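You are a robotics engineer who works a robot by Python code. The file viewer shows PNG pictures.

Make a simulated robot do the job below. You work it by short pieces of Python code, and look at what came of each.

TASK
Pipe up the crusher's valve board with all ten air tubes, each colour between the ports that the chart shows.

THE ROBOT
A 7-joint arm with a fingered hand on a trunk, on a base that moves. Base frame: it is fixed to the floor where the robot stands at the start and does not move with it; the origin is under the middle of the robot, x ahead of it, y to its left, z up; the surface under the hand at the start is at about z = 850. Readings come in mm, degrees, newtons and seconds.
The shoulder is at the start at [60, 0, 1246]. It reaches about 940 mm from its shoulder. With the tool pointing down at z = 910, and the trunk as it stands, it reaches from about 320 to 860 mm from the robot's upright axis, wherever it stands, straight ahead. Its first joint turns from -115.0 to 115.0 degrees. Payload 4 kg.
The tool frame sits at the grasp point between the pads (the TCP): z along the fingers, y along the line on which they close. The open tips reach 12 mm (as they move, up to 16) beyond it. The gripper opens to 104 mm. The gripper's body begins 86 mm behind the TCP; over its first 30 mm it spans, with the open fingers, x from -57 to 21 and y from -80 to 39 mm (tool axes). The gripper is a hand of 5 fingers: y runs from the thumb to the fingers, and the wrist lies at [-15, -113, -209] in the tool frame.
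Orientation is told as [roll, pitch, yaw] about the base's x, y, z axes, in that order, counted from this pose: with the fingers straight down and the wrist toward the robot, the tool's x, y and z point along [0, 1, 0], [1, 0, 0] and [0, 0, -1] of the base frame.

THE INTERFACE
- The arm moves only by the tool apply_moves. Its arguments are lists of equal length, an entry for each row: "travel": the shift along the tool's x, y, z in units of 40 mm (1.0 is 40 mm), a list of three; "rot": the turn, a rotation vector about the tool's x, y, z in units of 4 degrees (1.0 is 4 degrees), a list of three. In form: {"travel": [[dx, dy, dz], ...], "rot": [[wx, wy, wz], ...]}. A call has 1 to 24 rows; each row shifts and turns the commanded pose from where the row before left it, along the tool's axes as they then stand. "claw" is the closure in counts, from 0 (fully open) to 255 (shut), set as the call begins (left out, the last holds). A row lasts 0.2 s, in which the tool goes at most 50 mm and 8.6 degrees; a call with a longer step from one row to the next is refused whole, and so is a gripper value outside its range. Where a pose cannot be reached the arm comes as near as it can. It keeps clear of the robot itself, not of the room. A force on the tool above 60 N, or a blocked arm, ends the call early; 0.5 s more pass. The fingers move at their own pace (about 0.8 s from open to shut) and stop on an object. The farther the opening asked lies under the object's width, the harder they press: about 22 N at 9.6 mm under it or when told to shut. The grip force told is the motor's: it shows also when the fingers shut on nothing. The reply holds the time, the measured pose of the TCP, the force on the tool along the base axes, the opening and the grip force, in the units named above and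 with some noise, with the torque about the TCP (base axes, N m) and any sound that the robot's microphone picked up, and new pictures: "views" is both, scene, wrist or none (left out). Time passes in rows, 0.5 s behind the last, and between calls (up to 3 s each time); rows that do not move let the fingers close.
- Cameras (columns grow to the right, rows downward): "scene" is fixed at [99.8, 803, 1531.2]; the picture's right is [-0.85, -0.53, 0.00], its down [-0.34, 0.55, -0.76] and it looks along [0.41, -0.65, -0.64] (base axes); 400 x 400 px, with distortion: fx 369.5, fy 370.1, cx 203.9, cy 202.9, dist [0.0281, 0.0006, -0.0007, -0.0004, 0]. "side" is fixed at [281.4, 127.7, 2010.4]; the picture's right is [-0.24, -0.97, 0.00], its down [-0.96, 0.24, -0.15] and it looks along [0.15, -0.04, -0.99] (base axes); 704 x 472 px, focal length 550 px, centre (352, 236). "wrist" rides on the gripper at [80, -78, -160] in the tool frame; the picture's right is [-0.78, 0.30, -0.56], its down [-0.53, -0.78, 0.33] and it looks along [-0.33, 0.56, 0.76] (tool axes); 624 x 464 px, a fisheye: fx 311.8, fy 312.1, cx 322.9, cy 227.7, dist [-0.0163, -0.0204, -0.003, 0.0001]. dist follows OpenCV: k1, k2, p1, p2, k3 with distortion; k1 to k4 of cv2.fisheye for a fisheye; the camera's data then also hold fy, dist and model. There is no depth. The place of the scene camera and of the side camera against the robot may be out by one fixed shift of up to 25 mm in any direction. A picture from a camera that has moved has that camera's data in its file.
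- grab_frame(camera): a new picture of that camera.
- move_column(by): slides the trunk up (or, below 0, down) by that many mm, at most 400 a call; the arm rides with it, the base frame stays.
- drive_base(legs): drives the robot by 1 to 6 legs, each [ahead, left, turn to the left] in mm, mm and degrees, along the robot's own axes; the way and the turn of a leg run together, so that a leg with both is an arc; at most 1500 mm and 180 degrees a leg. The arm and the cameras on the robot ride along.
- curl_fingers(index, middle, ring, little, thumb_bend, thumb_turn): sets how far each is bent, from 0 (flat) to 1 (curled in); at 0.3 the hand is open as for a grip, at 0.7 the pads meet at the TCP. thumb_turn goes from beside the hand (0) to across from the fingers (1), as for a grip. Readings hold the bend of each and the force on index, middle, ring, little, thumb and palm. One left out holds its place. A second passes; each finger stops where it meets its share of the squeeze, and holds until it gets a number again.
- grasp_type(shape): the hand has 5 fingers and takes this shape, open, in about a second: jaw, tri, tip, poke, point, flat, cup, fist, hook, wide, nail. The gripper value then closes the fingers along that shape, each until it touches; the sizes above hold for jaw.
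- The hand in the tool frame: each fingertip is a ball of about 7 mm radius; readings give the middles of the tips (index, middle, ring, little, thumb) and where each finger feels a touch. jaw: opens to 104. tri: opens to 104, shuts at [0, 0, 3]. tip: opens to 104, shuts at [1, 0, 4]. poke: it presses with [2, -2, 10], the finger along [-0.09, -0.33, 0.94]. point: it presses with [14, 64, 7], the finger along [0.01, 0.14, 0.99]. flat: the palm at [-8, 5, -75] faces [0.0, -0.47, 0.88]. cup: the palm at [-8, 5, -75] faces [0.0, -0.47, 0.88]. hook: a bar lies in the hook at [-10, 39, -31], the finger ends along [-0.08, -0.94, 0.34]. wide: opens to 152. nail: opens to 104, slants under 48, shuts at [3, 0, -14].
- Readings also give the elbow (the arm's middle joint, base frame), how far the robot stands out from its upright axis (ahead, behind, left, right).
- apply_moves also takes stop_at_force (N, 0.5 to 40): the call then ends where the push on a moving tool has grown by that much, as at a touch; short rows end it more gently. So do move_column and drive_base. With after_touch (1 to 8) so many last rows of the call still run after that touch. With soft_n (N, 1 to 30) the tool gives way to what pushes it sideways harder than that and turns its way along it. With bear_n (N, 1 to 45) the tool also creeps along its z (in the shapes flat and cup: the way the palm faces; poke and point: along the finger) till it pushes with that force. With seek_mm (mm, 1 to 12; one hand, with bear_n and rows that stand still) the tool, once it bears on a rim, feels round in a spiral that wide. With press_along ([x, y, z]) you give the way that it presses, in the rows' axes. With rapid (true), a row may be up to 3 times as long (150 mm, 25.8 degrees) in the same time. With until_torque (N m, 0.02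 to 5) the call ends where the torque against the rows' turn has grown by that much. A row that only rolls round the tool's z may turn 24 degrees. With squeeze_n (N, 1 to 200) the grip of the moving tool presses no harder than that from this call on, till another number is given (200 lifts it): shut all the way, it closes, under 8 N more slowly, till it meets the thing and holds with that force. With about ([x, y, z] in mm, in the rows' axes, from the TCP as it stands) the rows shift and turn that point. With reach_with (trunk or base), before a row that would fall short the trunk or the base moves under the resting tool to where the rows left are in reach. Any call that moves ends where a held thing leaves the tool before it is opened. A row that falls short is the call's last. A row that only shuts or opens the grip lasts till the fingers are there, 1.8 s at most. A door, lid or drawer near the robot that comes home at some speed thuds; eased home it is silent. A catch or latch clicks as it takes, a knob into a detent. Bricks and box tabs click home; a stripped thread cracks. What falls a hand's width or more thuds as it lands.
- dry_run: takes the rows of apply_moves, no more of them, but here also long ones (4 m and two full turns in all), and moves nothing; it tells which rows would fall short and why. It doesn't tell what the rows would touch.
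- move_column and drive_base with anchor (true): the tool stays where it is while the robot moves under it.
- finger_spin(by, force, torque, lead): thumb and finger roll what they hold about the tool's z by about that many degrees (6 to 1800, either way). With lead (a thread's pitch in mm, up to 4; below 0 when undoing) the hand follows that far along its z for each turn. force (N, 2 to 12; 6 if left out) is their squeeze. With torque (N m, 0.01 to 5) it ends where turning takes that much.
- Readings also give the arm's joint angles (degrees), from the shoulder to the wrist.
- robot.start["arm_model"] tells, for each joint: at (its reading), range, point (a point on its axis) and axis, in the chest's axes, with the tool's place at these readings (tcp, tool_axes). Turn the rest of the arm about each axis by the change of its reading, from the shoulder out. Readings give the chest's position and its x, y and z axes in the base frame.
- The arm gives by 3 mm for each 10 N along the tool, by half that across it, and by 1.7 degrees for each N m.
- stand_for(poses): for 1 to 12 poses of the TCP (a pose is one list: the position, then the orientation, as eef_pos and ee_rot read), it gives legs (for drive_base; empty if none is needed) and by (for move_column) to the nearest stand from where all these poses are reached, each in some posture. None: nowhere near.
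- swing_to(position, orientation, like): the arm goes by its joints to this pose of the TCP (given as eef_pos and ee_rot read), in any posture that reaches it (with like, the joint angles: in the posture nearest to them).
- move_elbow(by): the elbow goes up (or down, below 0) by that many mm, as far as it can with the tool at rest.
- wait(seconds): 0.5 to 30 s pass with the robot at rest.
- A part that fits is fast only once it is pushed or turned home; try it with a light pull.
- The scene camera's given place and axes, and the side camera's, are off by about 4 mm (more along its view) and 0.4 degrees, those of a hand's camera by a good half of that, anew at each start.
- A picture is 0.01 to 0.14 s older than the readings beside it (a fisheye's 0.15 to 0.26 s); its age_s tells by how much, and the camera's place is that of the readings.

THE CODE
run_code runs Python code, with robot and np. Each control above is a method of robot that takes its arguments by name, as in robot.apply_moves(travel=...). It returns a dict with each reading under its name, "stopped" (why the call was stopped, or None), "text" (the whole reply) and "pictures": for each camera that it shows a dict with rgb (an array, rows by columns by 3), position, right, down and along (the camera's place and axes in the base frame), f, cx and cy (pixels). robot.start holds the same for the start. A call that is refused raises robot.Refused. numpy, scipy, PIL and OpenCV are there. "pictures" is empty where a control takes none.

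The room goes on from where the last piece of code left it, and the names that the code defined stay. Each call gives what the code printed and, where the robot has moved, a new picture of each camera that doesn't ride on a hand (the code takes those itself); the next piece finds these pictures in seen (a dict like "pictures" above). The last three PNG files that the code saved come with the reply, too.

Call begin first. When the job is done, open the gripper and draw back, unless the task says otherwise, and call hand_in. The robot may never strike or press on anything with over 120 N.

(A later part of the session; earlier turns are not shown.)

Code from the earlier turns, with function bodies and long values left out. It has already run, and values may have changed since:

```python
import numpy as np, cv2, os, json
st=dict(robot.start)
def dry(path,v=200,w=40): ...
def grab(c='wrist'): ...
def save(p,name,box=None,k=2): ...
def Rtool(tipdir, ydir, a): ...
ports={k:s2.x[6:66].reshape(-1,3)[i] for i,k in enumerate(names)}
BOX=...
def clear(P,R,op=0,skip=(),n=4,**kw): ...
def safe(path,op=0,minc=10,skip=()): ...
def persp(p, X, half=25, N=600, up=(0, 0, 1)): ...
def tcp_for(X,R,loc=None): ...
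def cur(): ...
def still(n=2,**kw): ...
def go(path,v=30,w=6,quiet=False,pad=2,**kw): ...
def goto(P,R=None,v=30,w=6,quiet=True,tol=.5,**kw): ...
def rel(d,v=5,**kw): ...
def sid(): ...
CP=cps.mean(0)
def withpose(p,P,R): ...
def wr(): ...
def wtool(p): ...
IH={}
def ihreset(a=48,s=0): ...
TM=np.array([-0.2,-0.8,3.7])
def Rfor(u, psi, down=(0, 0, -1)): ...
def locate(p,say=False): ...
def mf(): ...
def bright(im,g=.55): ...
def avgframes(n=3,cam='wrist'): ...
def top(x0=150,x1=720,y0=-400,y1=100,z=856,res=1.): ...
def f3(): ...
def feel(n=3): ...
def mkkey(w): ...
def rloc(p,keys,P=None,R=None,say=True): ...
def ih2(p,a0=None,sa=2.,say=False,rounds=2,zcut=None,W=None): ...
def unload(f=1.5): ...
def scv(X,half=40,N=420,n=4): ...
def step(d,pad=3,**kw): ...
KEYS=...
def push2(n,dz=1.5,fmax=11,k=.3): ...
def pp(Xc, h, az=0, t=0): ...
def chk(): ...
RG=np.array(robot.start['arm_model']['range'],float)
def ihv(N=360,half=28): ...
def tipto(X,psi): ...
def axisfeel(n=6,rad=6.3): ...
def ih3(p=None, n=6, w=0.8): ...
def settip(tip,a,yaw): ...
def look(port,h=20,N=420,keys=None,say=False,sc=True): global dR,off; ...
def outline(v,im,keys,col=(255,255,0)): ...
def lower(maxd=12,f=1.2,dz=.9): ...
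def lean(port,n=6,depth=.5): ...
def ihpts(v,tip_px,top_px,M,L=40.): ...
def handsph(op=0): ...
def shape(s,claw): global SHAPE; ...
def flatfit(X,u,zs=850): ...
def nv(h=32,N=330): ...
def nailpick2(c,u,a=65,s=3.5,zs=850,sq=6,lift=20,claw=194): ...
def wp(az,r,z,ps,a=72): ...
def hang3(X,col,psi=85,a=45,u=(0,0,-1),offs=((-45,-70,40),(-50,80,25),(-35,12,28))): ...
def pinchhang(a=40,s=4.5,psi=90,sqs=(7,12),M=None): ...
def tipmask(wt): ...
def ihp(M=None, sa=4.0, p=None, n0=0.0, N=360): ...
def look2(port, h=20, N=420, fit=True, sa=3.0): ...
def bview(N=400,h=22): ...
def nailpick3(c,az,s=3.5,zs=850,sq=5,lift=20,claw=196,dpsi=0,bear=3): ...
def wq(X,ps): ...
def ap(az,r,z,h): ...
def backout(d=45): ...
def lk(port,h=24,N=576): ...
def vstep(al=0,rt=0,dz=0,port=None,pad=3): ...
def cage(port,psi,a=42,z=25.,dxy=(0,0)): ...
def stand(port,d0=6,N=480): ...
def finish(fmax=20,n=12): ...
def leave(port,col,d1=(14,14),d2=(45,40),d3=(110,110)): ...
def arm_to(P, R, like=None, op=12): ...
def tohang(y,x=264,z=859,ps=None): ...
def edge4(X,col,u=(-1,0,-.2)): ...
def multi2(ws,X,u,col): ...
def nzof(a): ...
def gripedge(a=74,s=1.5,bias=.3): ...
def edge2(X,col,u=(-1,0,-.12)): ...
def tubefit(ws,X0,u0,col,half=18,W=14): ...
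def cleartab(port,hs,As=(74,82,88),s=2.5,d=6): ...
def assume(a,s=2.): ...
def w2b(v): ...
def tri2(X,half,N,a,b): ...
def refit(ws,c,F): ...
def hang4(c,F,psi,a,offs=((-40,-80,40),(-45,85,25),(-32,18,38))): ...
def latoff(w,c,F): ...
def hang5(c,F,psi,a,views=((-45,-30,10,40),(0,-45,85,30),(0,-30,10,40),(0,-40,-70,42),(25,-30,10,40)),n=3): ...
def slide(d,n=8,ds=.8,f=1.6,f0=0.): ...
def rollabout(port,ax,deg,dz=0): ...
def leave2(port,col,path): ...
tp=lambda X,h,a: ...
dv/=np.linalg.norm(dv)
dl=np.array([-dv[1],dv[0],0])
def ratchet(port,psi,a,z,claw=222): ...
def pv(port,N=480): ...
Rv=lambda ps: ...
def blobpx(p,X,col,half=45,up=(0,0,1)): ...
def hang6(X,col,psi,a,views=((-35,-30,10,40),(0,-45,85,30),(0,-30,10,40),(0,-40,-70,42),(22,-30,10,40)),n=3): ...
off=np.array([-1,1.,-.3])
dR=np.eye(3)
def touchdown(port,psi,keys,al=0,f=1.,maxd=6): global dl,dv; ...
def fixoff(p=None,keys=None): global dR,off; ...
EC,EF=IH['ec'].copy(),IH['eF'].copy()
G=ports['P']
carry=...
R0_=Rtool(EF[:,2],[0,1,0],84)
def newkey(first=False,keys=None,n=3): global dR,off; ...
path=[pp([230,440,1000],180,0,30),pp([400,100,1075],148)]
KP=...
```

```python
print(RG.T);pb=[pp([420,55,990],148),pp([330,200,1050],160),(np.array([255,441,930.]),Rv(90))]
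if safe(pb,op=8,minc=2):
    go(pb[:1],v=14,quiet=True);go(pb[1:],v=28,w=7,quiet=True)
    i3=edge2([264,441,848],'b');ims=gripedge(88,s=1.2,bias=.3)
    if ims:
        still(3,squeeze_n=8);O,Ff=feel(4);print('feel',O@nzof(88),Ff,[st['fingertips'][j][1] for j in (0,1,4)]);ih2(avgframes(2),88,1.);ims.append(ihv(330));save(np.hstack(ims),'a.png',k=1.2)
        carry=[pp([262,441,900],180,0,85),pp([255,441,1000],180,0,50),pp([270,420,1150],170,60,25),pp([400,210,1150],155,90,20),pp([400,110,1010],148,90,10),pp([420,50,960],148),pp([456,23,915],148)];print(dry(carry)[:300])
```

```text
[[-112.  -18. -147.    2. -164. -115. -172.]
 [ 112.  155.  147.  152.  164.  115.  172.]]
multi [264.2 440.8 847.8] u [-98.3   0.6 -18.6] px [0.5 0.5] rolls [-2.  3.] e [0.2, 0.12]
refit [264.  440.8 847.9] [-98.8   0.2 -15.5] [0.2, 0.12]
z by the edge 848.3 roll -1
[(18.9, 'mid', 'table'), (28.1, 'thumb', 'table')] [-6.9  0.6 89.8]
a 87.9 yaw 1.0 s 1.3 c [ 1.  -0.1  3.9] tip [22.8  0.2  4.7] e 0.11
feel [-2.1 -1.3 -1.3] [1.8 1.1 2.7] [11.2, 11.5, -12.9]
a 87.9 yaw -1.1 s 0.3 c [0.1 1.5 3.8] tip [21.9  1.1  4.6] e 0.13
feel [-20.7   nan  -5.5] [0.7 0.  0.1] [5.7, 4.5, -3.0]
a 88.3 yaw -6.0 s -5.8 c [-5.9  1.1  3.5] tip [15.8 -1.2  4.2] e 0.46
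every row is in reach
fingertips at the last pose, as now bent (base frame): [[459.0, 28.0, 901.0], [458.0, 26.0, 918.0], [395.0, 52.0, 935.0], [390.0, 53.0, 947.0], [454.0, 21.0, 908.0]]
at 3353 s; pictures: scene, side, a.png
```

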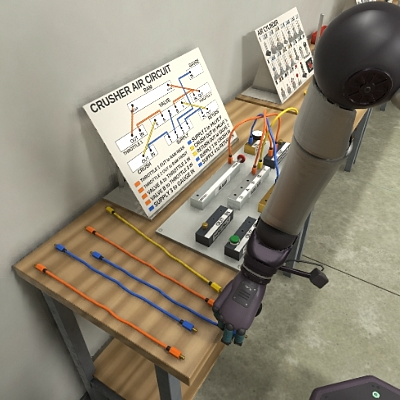

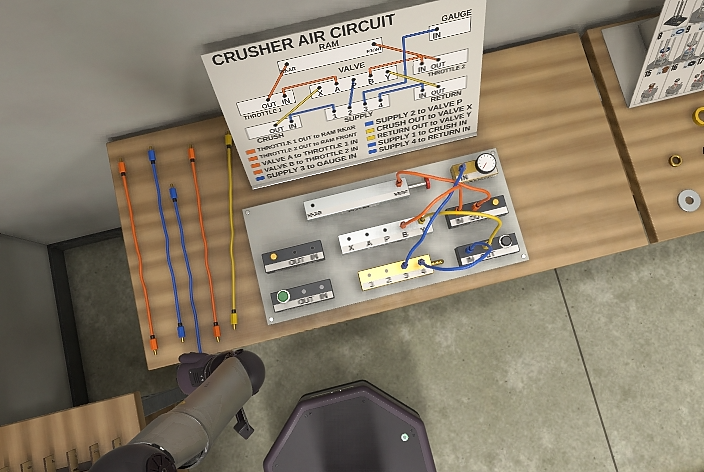

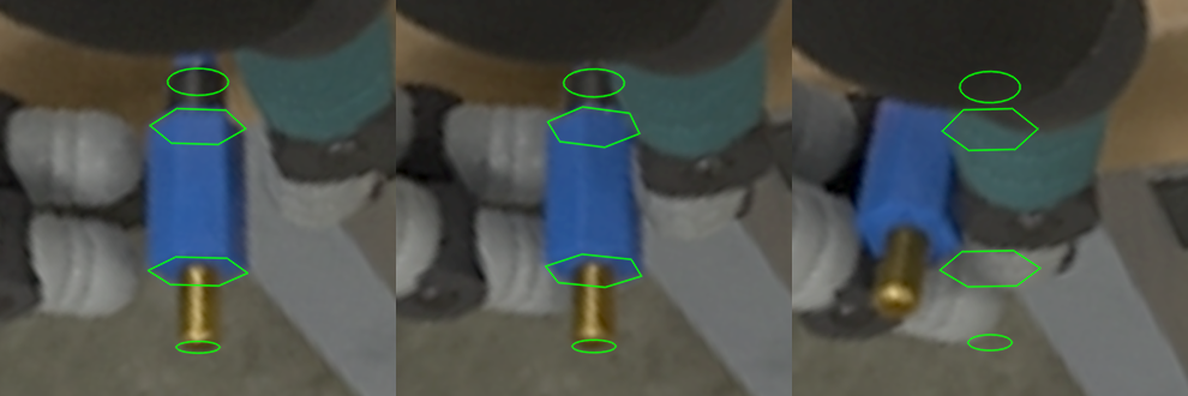

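```python
IH['held']=False;still(6,claw=185,squeeze_n=12);rel([0,0,50],v=10,quiet=True);still(3,claw=205);i3=edge2([265,441,848],'b')
if i3: save(np.hstack(i3),'b.png',k=1.3)
```

```text
multi [263.1 443.2 849.5] u [-98.1   2.1 -19.1] px [0.4 0.4] rolls [2. 2.] e [0.21, 0.17]
refit [263.1 443.1 849.5] [-98.9   1.6 -14.7] [0.22, 0.17]
z by the edge 848.4 roll -2
at 3362 s; pictures: scene, side, b.png
```

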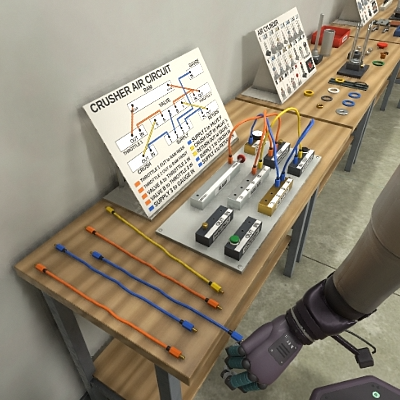

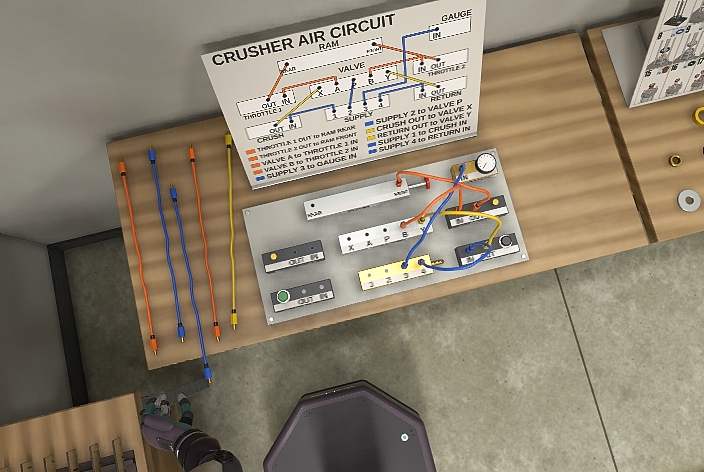

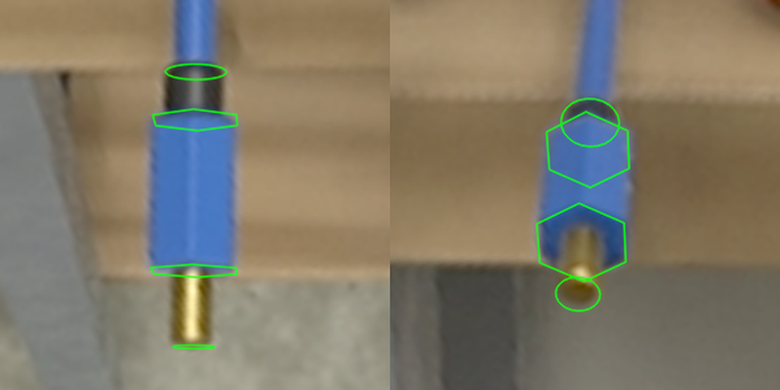

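```python
def offs(a,n=5):
    O,Ff=feel(n);o=O@nzof(a);m=((o[0]+o[1])/2+o[2])/2;print('offs',o,'mean %.2f'%m,Ff,[st['fingertips'][j][1] for j in (0,1,4)]);return m,Ff
def firm(a,tries=3,sq=8,lo=-.55,hi=.75):
    for i in range(tries+1):
        m,Ff=offs(a)
        if not np.isfinite(m) or Ff[2]<1: print('no grip');return False
        if lo<m<hi: break
        if i==tries: return False
        still(4,claw=208,squeeze_n=12);n=cur()[1]@nzof(a);step(n*np.clip(m*1.0,-1.6,1.6),pad=5);still(8,claw=255,squeeze_n=3)
    still(3,squeeze_n=sq);m,Ff=offs(a,4);return bool(np.isfinite(m) and Ff[2]>3)
ims=gripedge(88,s=1.2,bias=.3)
if ims:
    ok=firm(88);print(ok);ih2(avgframes(2),88,1.);ims.append(ihv(330));save(np.hstack(ims),'a.png',k=1.2)
```

```text
[(19.6, 'mid', 'table'), (29.3, 'thumb', 'table')] [-6.4  2.3 88.7]
a 88.4 yaw 0.2 s -0.4 c [-0.6 -0.8  4.1] tip [21.2 -0.7  4.7] e 0.13
feel [-1.1 -2.   1.2] [1. 1. 2.] [11.1, 10.1, -14.4]
a 87.1 yaw 1.0 s -0.8 c [-1.  -1.1  3.9] tip [20.8 -0.7  5. ] e 0.13
offs [-1.4 -1.9  1.2] mean -0.23 [0.9 1.  2. ] [11.1, 10.1, -14.4]
offs [-0.9 -0.9  0.9] mean 0.00 [3.5 3.1 6.6] [9.3, 10.3, -13.2]
True
a 88.2 yaw 0.3 s -0.5 c [-0.7 -1.1  3.7] tip [21.  -1.   4.4] e 0.13
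at 3376 s; pictures: scene, side, a.png
```

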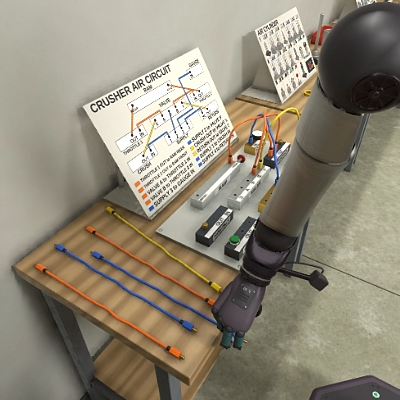

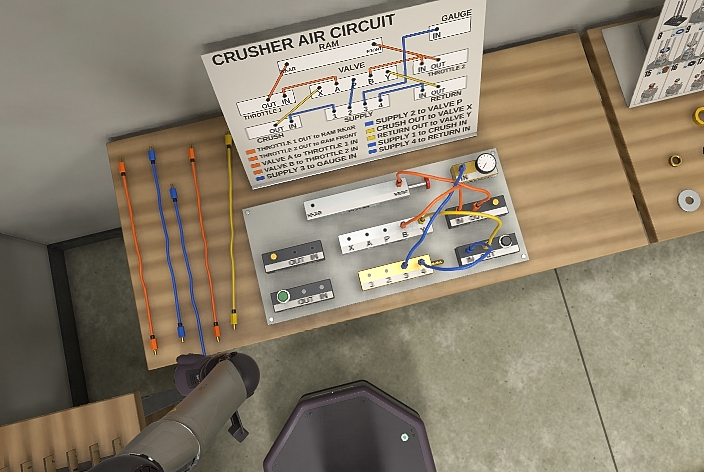

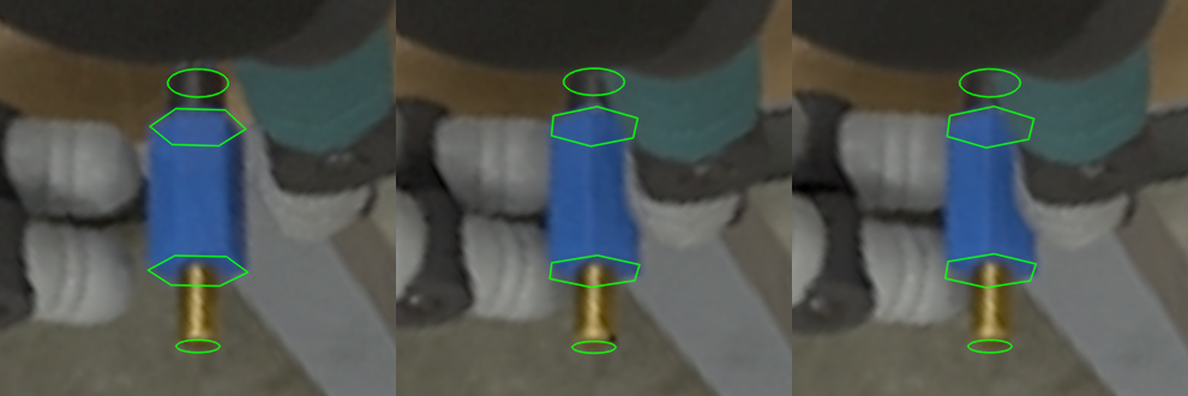

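```python
still(4,claw=208,squeeze_n=12);step(-cur()[1]@IH['u']*2.1,pad=5);still(8,claw=255,squeeze_n=3);ok=firm(88);ihreset(88,1.5);ih2(avgframes(2),88,1.,rounds=3);ims=[ihv(400)]
if ok:
    carry=[pp([262,443,900],180,0,85),pp([255,443,1000],180,0,50),pp([275,420,1150],170,60,25),pp([400,230,1150],155,90,20),pp([405,170,1090],150,90,15)]
    if safe(carry,op=0,minc=5):
        t0=st['clock'];go(carry,v=24,w=7,quiet=True);print(st['clock']-t0);offs(88,2);ih2(avgframes(2),89,2.,rounds=3)
        ims+=[ihv(400),bright(persp(sid(),[430,250,950],260,400,up=(1,0,0))['rgb'],.8)]
save(np.hstack(ims),'a.png',k=1.1)
```

```text
offs [-0.9 -2.2  1.2] mean -0.20 [0.8 1.7 2.4] [11.0, 9.9, -14.1]
offs [-0.9 -0.6  0.7] mean -0.05 [2.4 3.9 6.2] [10.9, 9.5, -13.5]
a 87.8 yaw 4.5 s 1.5 c [ 1.4 -1.2  3.8] tip [23.1  0.5  4.6] e 0.12
6.800000000000182
offs [ 3.3 -0.1 -0.2] mean 0.67 [1.  2.7 3.1] [7.6, 7.4, -10.3]
a 89.9 yaw 8.0 s -1.8 c [-1.9 -1.5  4.1] tip [19.7  1.6  4.1] e 0.93
at 3391 s; pictures: scene, side, a.png
```

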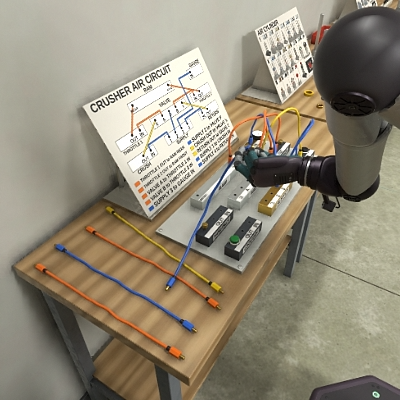

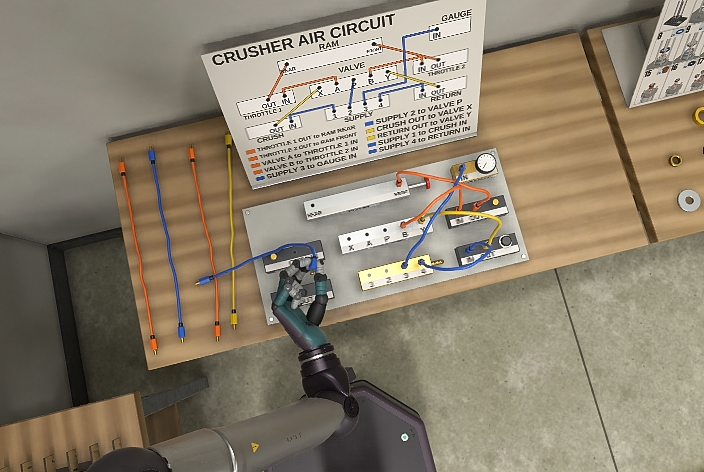

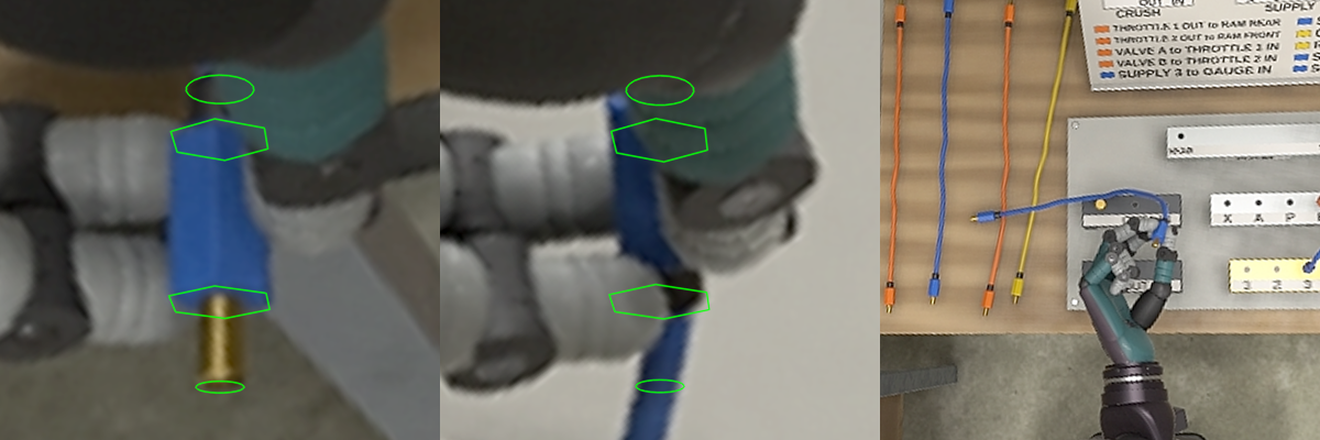

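```python
path=[tp([415,260,1160],155,80),tp([450,400,1245],165,75),tp([665,441,1245],175,70)]
path2=[tp([660,441,1205],175,70),tp([560,441,1140],178,60),tp([440,441,1020],180,50),tp([365,441,905],180,45),tp([345,441,872],180,45)]
if safe(path+path2,op=0,minc=4):
    go(path,v=20,w=6,quiet=True);still(4);f3();go(path2,v=16,w=6,quiet=True);f3()
    save(np.hstack([bright(persp(wtool(grab()),[0,0,4],36,400,up=(-1,0,0))['rgb'],.7),bright(scv([480,441,860],230,400,n=1)['rgb'],.8),bright(persp(sid(),[520,400,860],260,400,up=(1,0,0))['rgb'],.8)]),'a.png',k=1.1)
```

```text
bend [0.71, 0.7, 0.68] ff [1.1, 4.1, 4.5] tips [[9.0, 5.5, 3.3], [-7.8, 6.4, 4.7], [1.4, -10.8, 2.4]] ['touch: [[5.4, 1.2, 4.2], [-7.1, 1.4, 2.6], -, -, [-0.6, -8.2, 2.7]]'] F [-0.1, -0.2, -0.9]
bend [0.71, 0.71, 0.69] ff [0.5, 5.5, 5.6] tips [[8.0, 3.5, 2.6], [-9.3, 5.4, 3.0], [1.2, -8.6, 3.1]] ['touch: [[1.2, 1.0, 2.0], [-7.9, 2.9, 3.9], -, -, [0.3, -7.4, 3.5]]'] F [-0.2, 0.7, 1.0]
at 3407 s; pictures: scene, side, a.png
```

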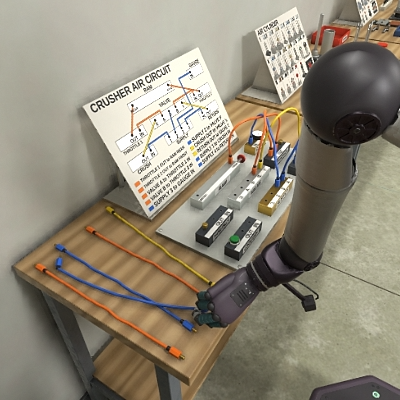

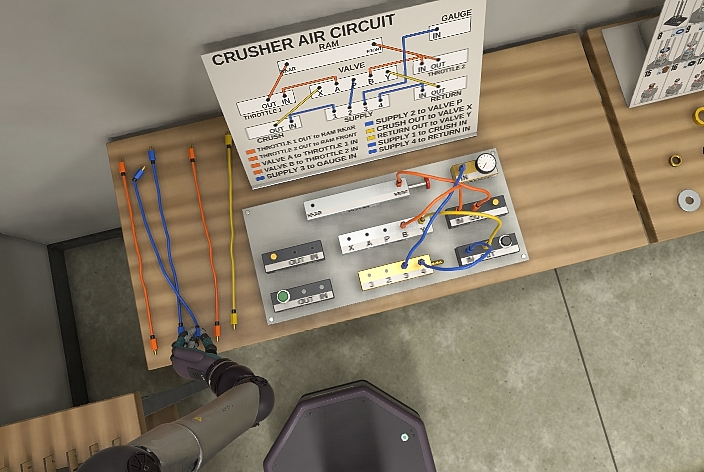

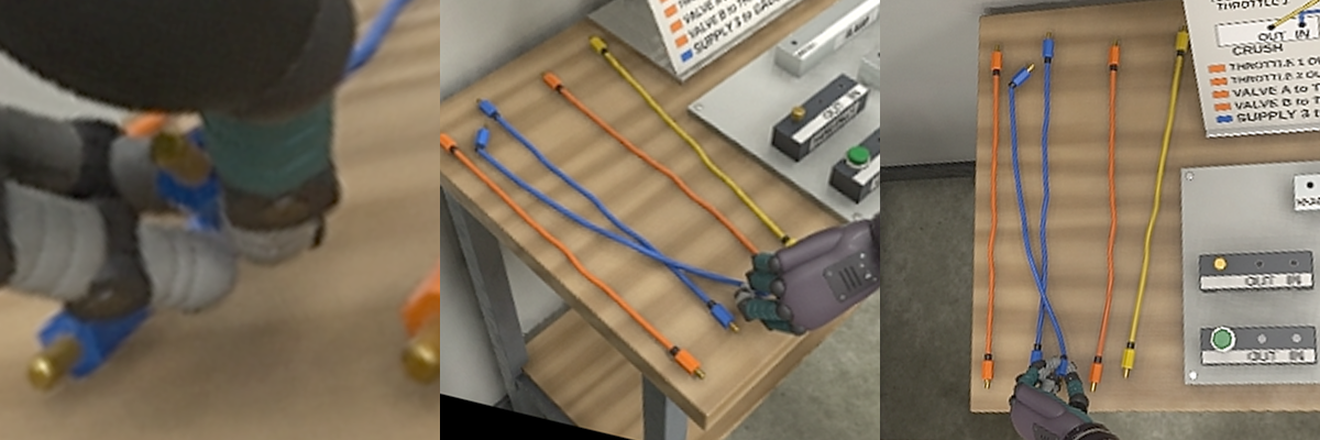

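```python
path=[tp([300,438,868],180,42),tp([262,437,857],180,40)]
if safe(path,op=0,minc=2):
    go(path,v=7,quiet=True);still(5,claw=180,squeeze_n=12);IH['held']=False;rel([-12,0,20],v=6,quiet=True);rel([-10,0,40],v=12,quiet=True);still(2,claw=205)
    w=wr();save(np.hstack([bright(persp(w,[275,437,850],50,400)['rgb'],.8),bright(scv([300,441,850],100,400,n=1)['rgb'],.8),bright(persp(sid(),[480,400,860],260,400,up=(1,0,0))['rgb'],.8)]),'a.png',k=1.1)
```

```text
at 3416 s; pictures: scene, side, a.png
```

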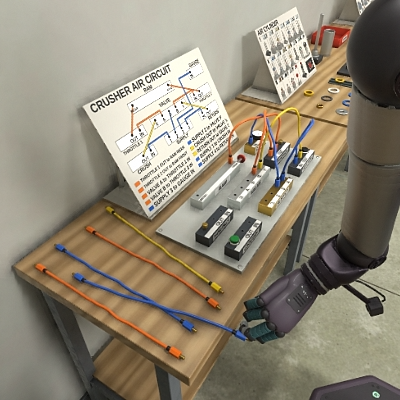

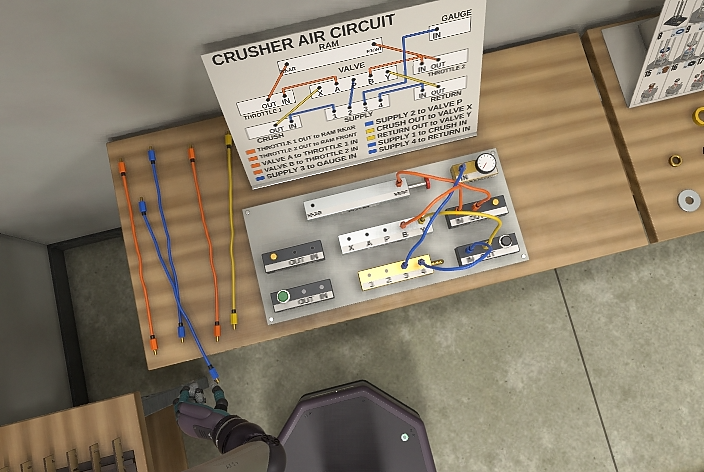

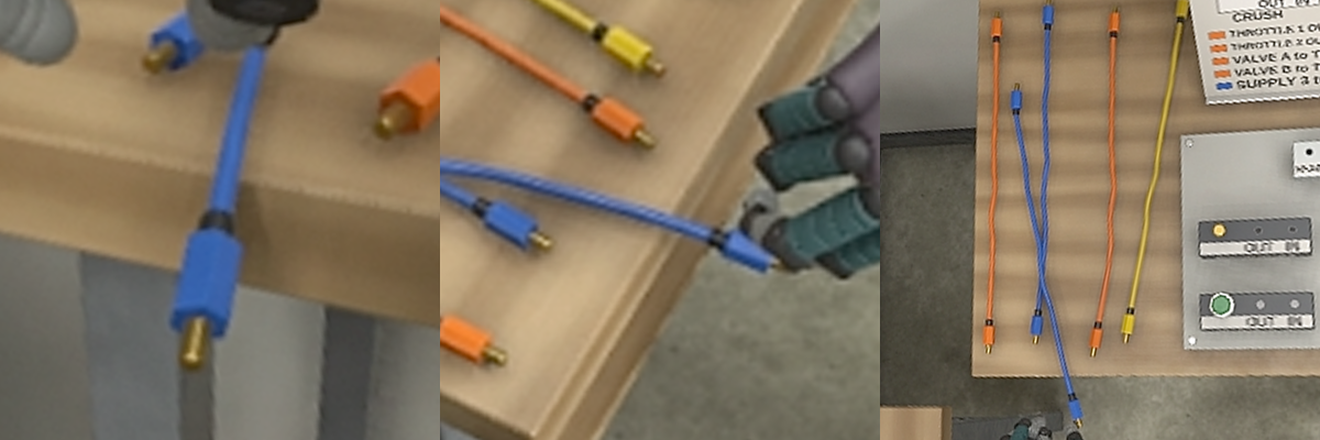

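```python
i3=edge2([257,430,843],'b',u=(-.95,-.22,-.25))
ims=gripedge(82,s=1.8,bias=.5)
if ims:
    ok=firm(82,sq=8)
    if ok: still(3,squeeze_n=13);offs(82,4)
    print(ok);ih2(avgframes(2),82,1.,rounds=3);ims.append(ihv(330));save(np.hstack(ims),'a.png',k=1.2);save(np.hstack(i3),'b.png',k=1)
```

```text
multi [260.6 434.1 843.2] u [-93.9 -20.5 -27.5] px [0.3 0.3] rolls [-15. -13.] e [0.21, 0.11]
refit [260.6 434.1 843.2] [-93.9 -20.2 -27.7] [0.22, 0.11]
z by the edge 843.2 roll 14
[(26.0, 'thumb', 'table'), (26.7, 'mid', 'table')] [ -8.6 -13.5 106.1]
a 81.8 yaw 0.2 s 2.3 c [ 2.  -1.1  4.2] tip [23.6 -1.   7.3] e 0.16
feel [-0.4 -1.3  1. ] [1.7 1.9 3.7] [13.8, 11.9, -12.9]
a 80.4 yaw 0.1 s 2.5 c [ 2.2 -0.8  4.2] tip [23.7 -0.7  7.9] e 0.16
offs [-0.2 -1.7  1.4] mean 0.21 [1.7 1.9 3.7] [13.8, 11.9, -12.9]
offs [-0.1 -1.1  0.8] mean 0.13 [4.1 3.2 7.2] [11.5, 11.2, -12.9]
offs [ 0.2 -2.3  2.4] mean 0.65 [ 5.8  5.2 10.6] [12.8, 11.3, -12.2]
True
a 81.6 yaw -0.0 s 2.0 c [ 1.7 -0.3  4.8] tip [23.3 -0.3  7.9] e 0.16
at 3438 s; pictures: scene, side, a.png, b.png
```

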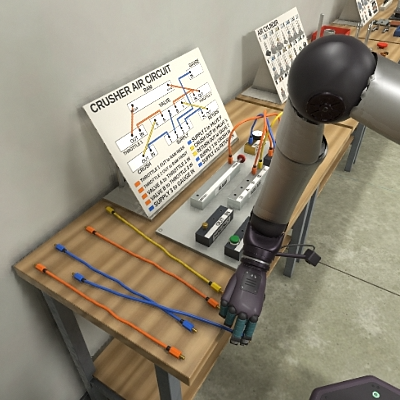

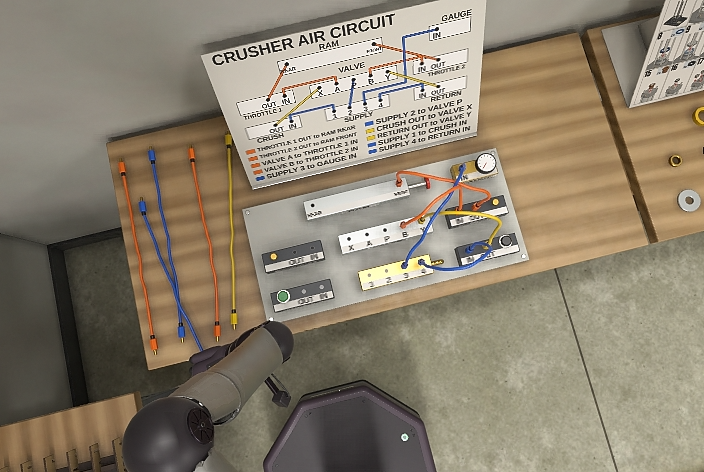

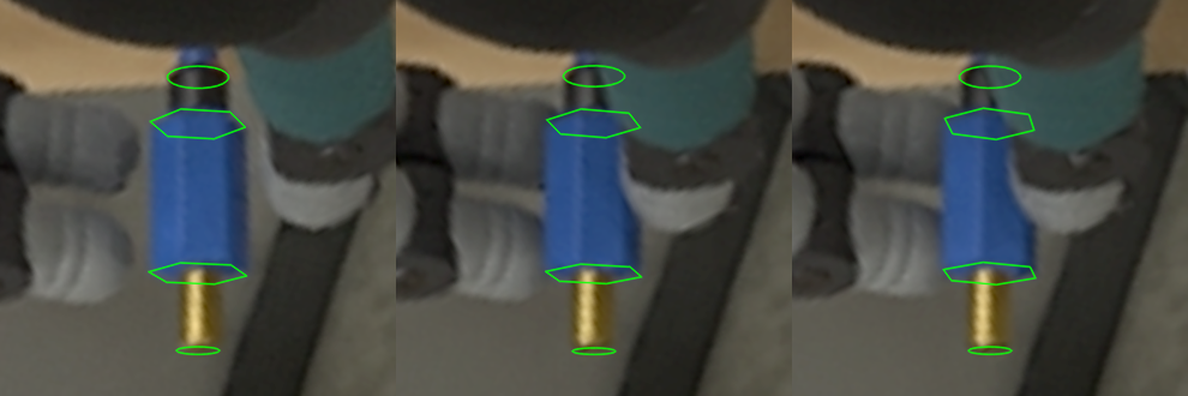

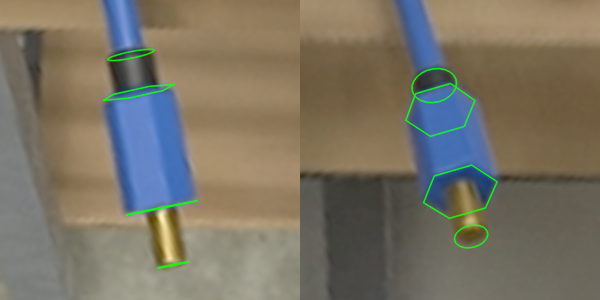

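```python
carry=[pp([262,434,890],190,12,70),pp([320,410,980],170,15,40),pp([400,310,1050],150,45,20),pp([430,170,1040],148,68,10),pp([440,60,985],148)]
if safe(carry,op=0,minc=5):
    t0=st['clock'];go(carry,v=24,w=7,quiet=True);print(st['clock']-t0);offs(82,2);p=avgframes(2);ih2(p,83,2.,rounds=3);w=fixoff(p,KP)
    save(np.hstack([ihv(400),bright(scv([440,200,950],200,400,n=1)['rgb'],.8),bright(persp(sid(),[480,250,900],260,400,up=(1,0,0))['rgb'],.8)]),'a.png',k=1.1)
```

```text
6.299999999999727
offs [-1.7 -0.6 -0.5] mean -0.82 [3.6 6.  8.7] [11.4, 12.1, -9.5]
rloc [-0.9  0.4 -0.3] [0.17, -0.19, -0.14] n 360 near 87 med px 0.20
a 88.2 yaw -10.4 s 2.7 c [2.8 0.5 4.7] tip [24.2 -3.4  5.3] e 0.69
at 3445 s; pictures: scene, side, a.png
```

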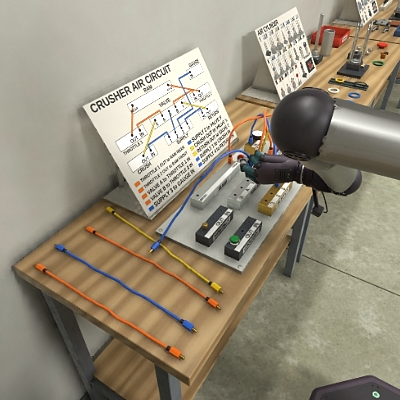

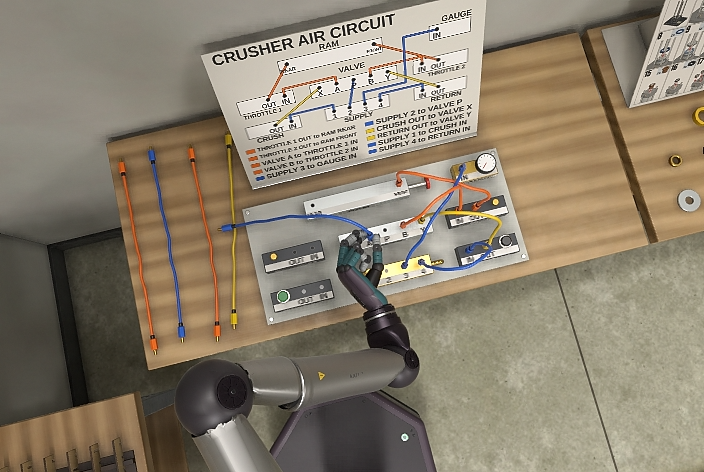

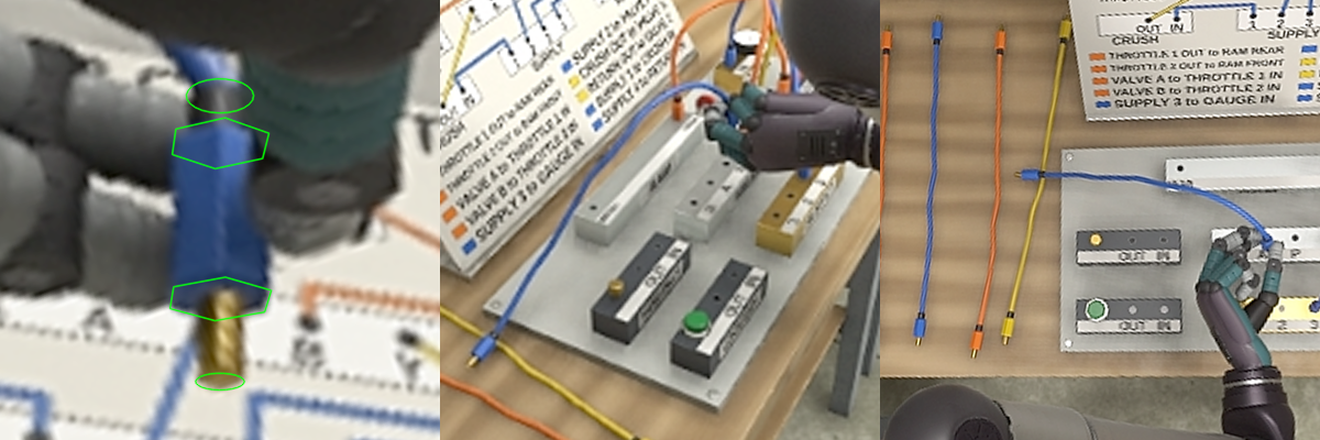

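```python
settip([24.2,-3.1,6.3],85,-9)
path=[pp([440,65,1060],148,70,25),pp([440,55,1130],148,70,30),pp([445,40,1040],148,70,10),pp([450,30,965],148)]
if safe(path,op=0,minc=5):
    go(path,v=22,w=7,quiet=True);offs(85,2);p=avgframes(2);ih2(p,85,2.,rounds=3);w=fixoff(p,KP)
    save(np.hstack([ihv(500,24),bright(scv(cur()[0],40,500,n=2)['rgb'],.8),bright(persp(sid(),[480,200,900],200,500,up=(1,0,0))['rgb'],.8)]),'a.png',k=.95)
```

```text
offs [-1.2  0.2  0.1] mean -0.22 [ 5.8  7.2 12.4] [11.2, 12.1, -10.2]
rloc [-1.3 -0.2 -0.4] [0.22, -0.1, -0.27] n 261 near 83 med px 0.17
a 88.5 yaw -7.2 s 3.3 c [3.2 0.3 4.3] tip [24.8 -2.4  4.8] e 0.57
at 3450 s; pictures: scene, side, a.png
```

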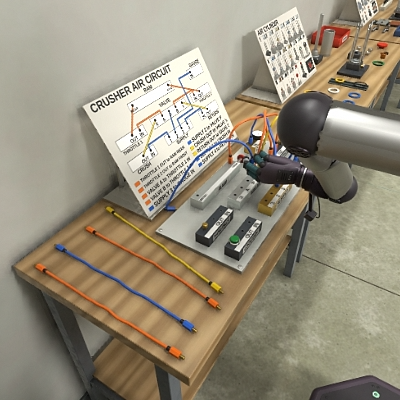

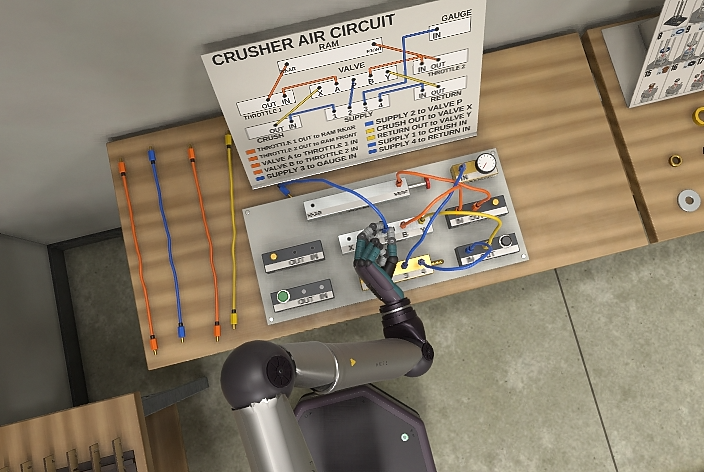

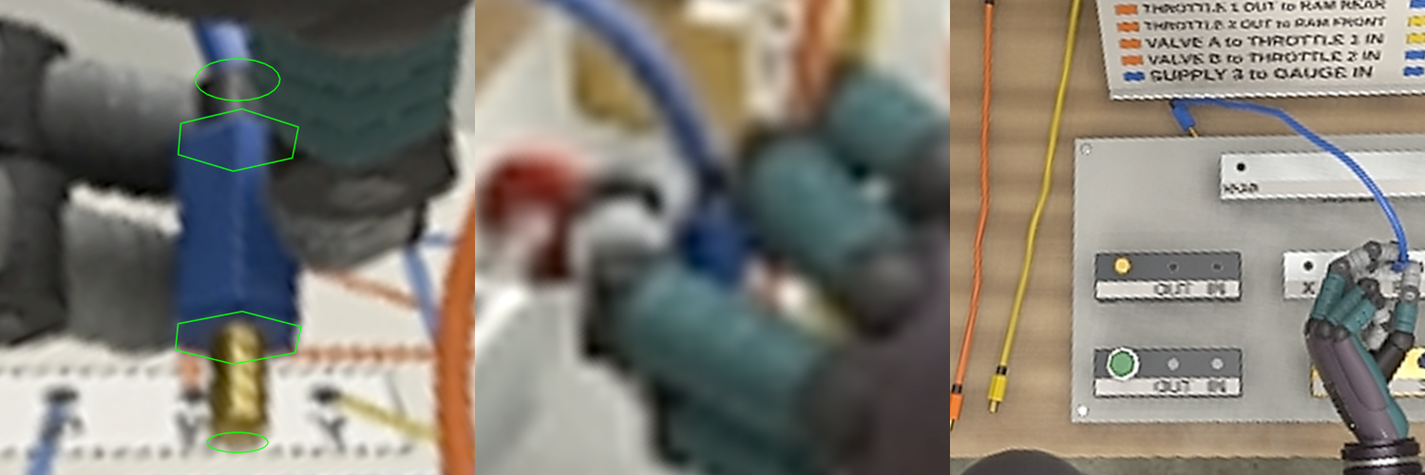

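```python
def uof(a,yaw): return np.array([np.sin(np.radians(a))*np.cos(np.radians(yaw)),np.sin(np.radians(yaw)),np.cos(np.radians(a))*np.cos(np.radians(yaw))])
def touchdown2(port,Rh,keys,al=0,f=1.,maxd=6,lat=0):
    global dv,dl
    X=ports[port];Pc=X-Rh@IH['tip'];dv=(X-(Pc+Rh@CP))*[1,1,0];dv/=np.linalg.norm(dv);dl=np.array([-dv[1],dv[0],0]);T0=X+dv*al+dl*lat
    Pg=T0+[0,0,4]-Rh@IH['tip']-off;Rg=dR.T@Rh
    if not safe([(Pg,Rg)],op=0,minc=1): return None
    goto(Pg,Rg,v=10,tol=.4);im=look(port,h=30,keys=keys,sc=False);e=cur()[0]+off+dR@cur()[1]@IH['tip']-T0;step([-e[0],-e[1],1.5-e[2]],pad=1)
    return lower(maxd,f=f,dz=.7),im
settip([24.6,-2.85,3.6],91,-8.3);Rh=Rfor(uof(85,-6),58)
z,im=touchdown2('P',Rh,KP,al=1.8);print(mf(),dv)
if z<3.6 and np.hypot(*mf()[:2])<.9: print(slide(-dv,6))
im2=look('P',h=30,keys=KP);f3();save(np.hstack([im,im2]),'a.png',k=1.1)
```

```text
tip-port [1.5 0.9 4.7] tilt [-6.4  1.2] F [ 0.5 -0.1 -0. ]
lowered 2.1 [-0.2, 0.0, 1.1] [-0.   0.7  1.4]
[-0.   0.7  1.4] [ 1.  -0.2  0. ]
0.8 [[0.6, 0.5, 2.0]] z 0.0 [6.0, 7.4, 11.5]
1.6 [[1.0, 0.6, 2.2]] z 0.0 [6.1, 7.5, 11.6]
2.4 [[1.6, 0.4, 1.9]] z 0.0 [6.1, 8.0, 11.4]
3.2 [[2.0, 0.5, 2.3]] z 0.0 [6.1, 8.0, 11.3]
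4.0 [[2.3, 0.1, 1.4]] z 0.0 [6.0, 7.4, 11.4]
True
tip-port [-0.9 -0.5 -1.9] tilt [-6.3  1.2] F [2.3 0.1 1.4]
bend [0.67, 0.67, 0.68] ff [6.0, 7.4, 11.4] tips [[7.2, 10.8, 3.6], [-9.4, 10.9, 3.4], [-0.2, -9.8, 2.9]] ['touch: [[7.7, 7.4, 3.3], [-8.3, 7.6, 3.9], -, -, [0.3, -4.8, 3.3]]'] F [2.2, -0.4, 0.3]
at 3460 s; pictures: scene, side, a.png
```

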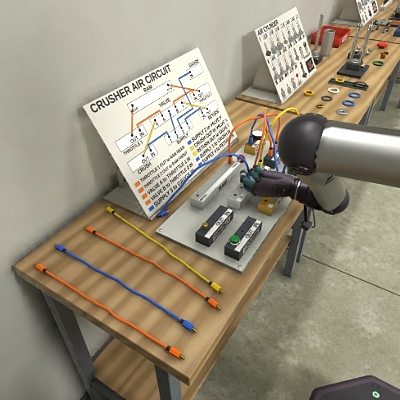

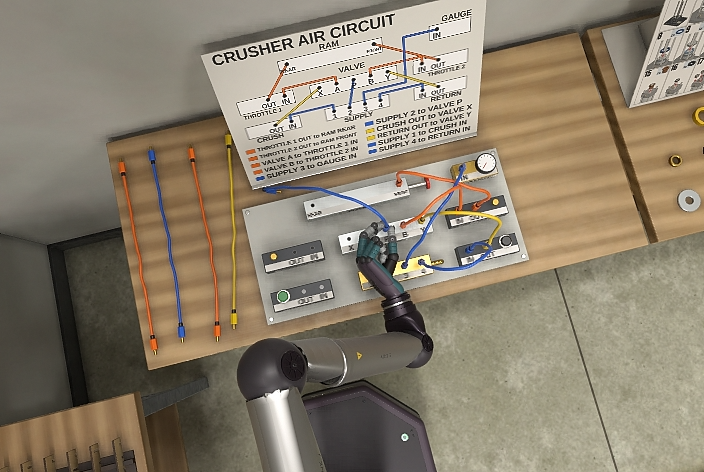

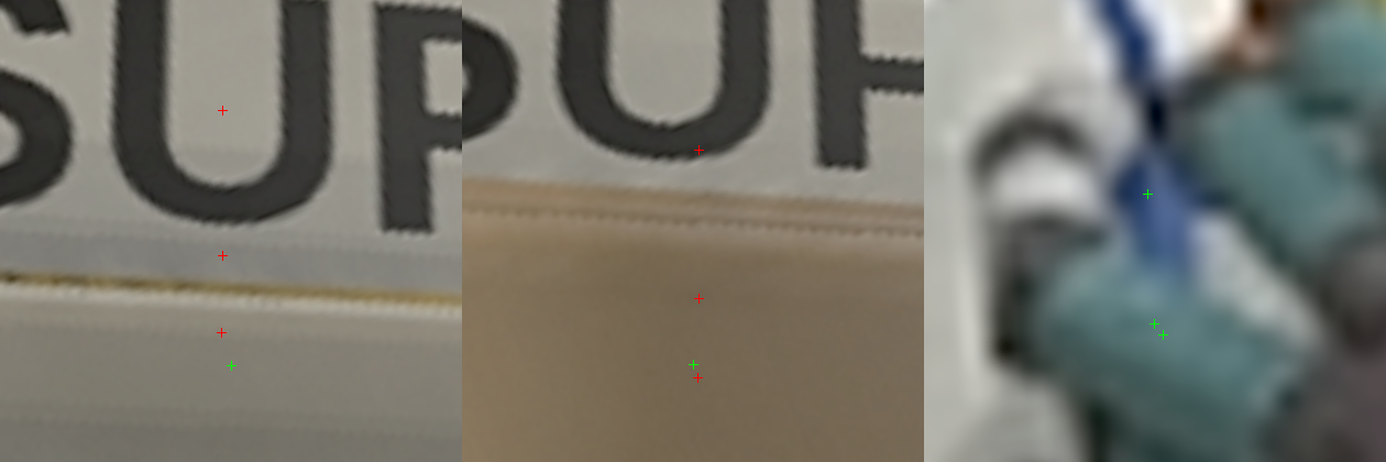

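```python
step(dv*.8,pad=2);print(mf());ok=push2(6,1.1,8.5,k=.25);im2=look('P',h=30,keys=KP);f3();save(im2,'a.png',k=1.3)
Pc,Rc=cur();print('index tip bottom',(Pc+off+dR@Rc@np.array(st['fingertips'][0]))[2]-7-892,clear(Pc+off,dR@Rc,n=4))
```

```text
[1.9 0.5 0.7]
1.1 [1.9 0.3 2.9] [5.6, 8.1, 11.8]  | 2.2 [1.7 0.3 3.8] [5.7, 8.5, 11.6]  | 3.3 [ 1.5 -0.1  4.3] [5.2, 9.0, 12.1]  | 4.4 [0.5 0.  6.1] [5.1, 9.5, 12.3]  | 5.5 [-0.8  0.1  7.1] [5.0, 9.8, 13.3]  | 6.6 [0.1 0.1 9.4] [5.0, 10.5, 12.9]  | 
rloc: few 7
tip-port [ 1.7 -0.7 -7.6] tilt [-6.3  1. ] F [0.1 0.1 9.4]
bend [0.68, 0.66, 0.68] ff [5.0, 10.5, 12.9] tips [[7.2, 10.8, 3.6], [-8.7, 11.9, 4.4], [-1.1, -9.0, 3.6]] ['touch: [[8.5, 6.5, 2.9], [-7.7, 8.1, 3.4], -, -, [-0.8, -5.1, 2.5]]'] F [0.2, -0.8, 9.7]
index tip bottom 3.8100882476878724 [(0.9, 'thumb', 'supply'), (2.8, 'index', 'valve'), (5.6, 'palm', 'supply'), (7.1, 'thumb', 'valve')]
at 3466 s; pictures: scene, side, a.png
```

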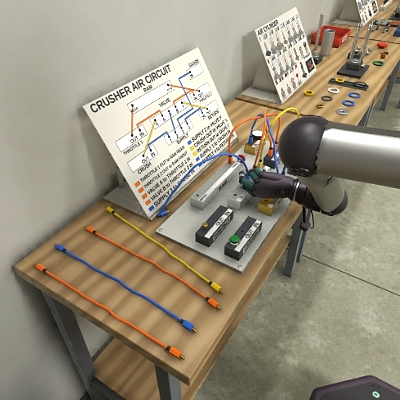

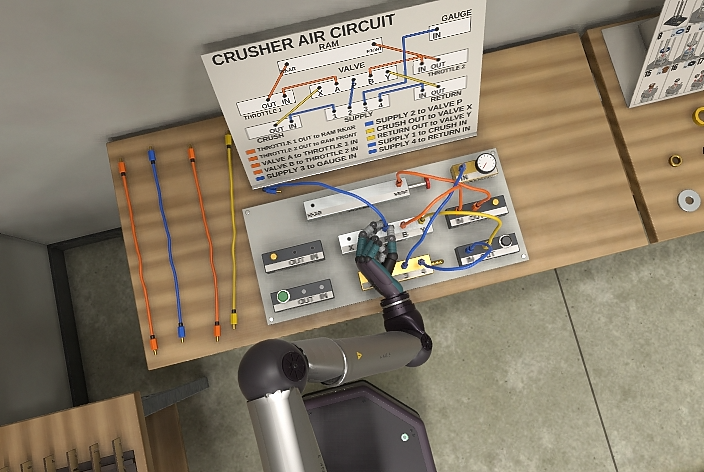

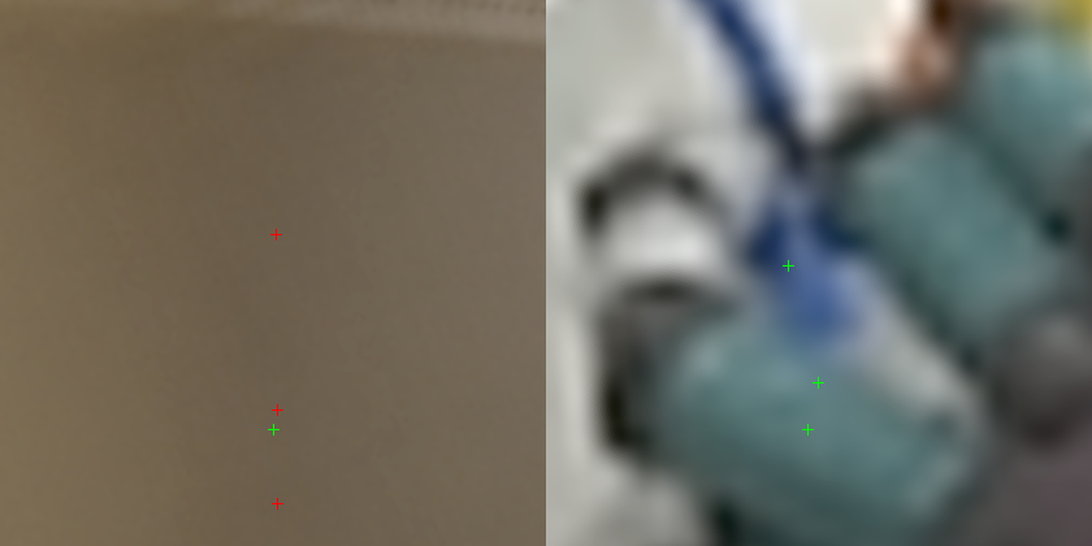

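```python
off=np.array([-1.1,0,-.5]);unload();KEYSET=KP+[KEYS[1],KEYS[3]]
def fixoff(p=None,keys=None):
    global off,dR
    p=p or avgframes(2);Pc,Rc=cur();P,R=rloc(p,keys or KEYSET,Pc+off,dR@Rc);off=P-Pc;dR=R@Rc.T;return withpose(p,P,R)
im=cage('P',60,44,25)
if im is not None: save(im,'a.png',k=1.2);g=cur()[0]+off+dR@cur()[1]@TM-G;print('grip',g)
```

```text
unloaded [ 0.1  0.4 -0.2]
rloc [-1.   1.   0.3] [0.05, 0.0, -0.09] n 335 near 227 med px 0.21
P depth 4.1 lean [5.7 5.1] e 0.23 grip z 25.0 axis-grip [2.4 1.9 0. ]
grip [ 0.2  0.6 25. ]
at 3473 s; pictures: scene, side, a.png
```

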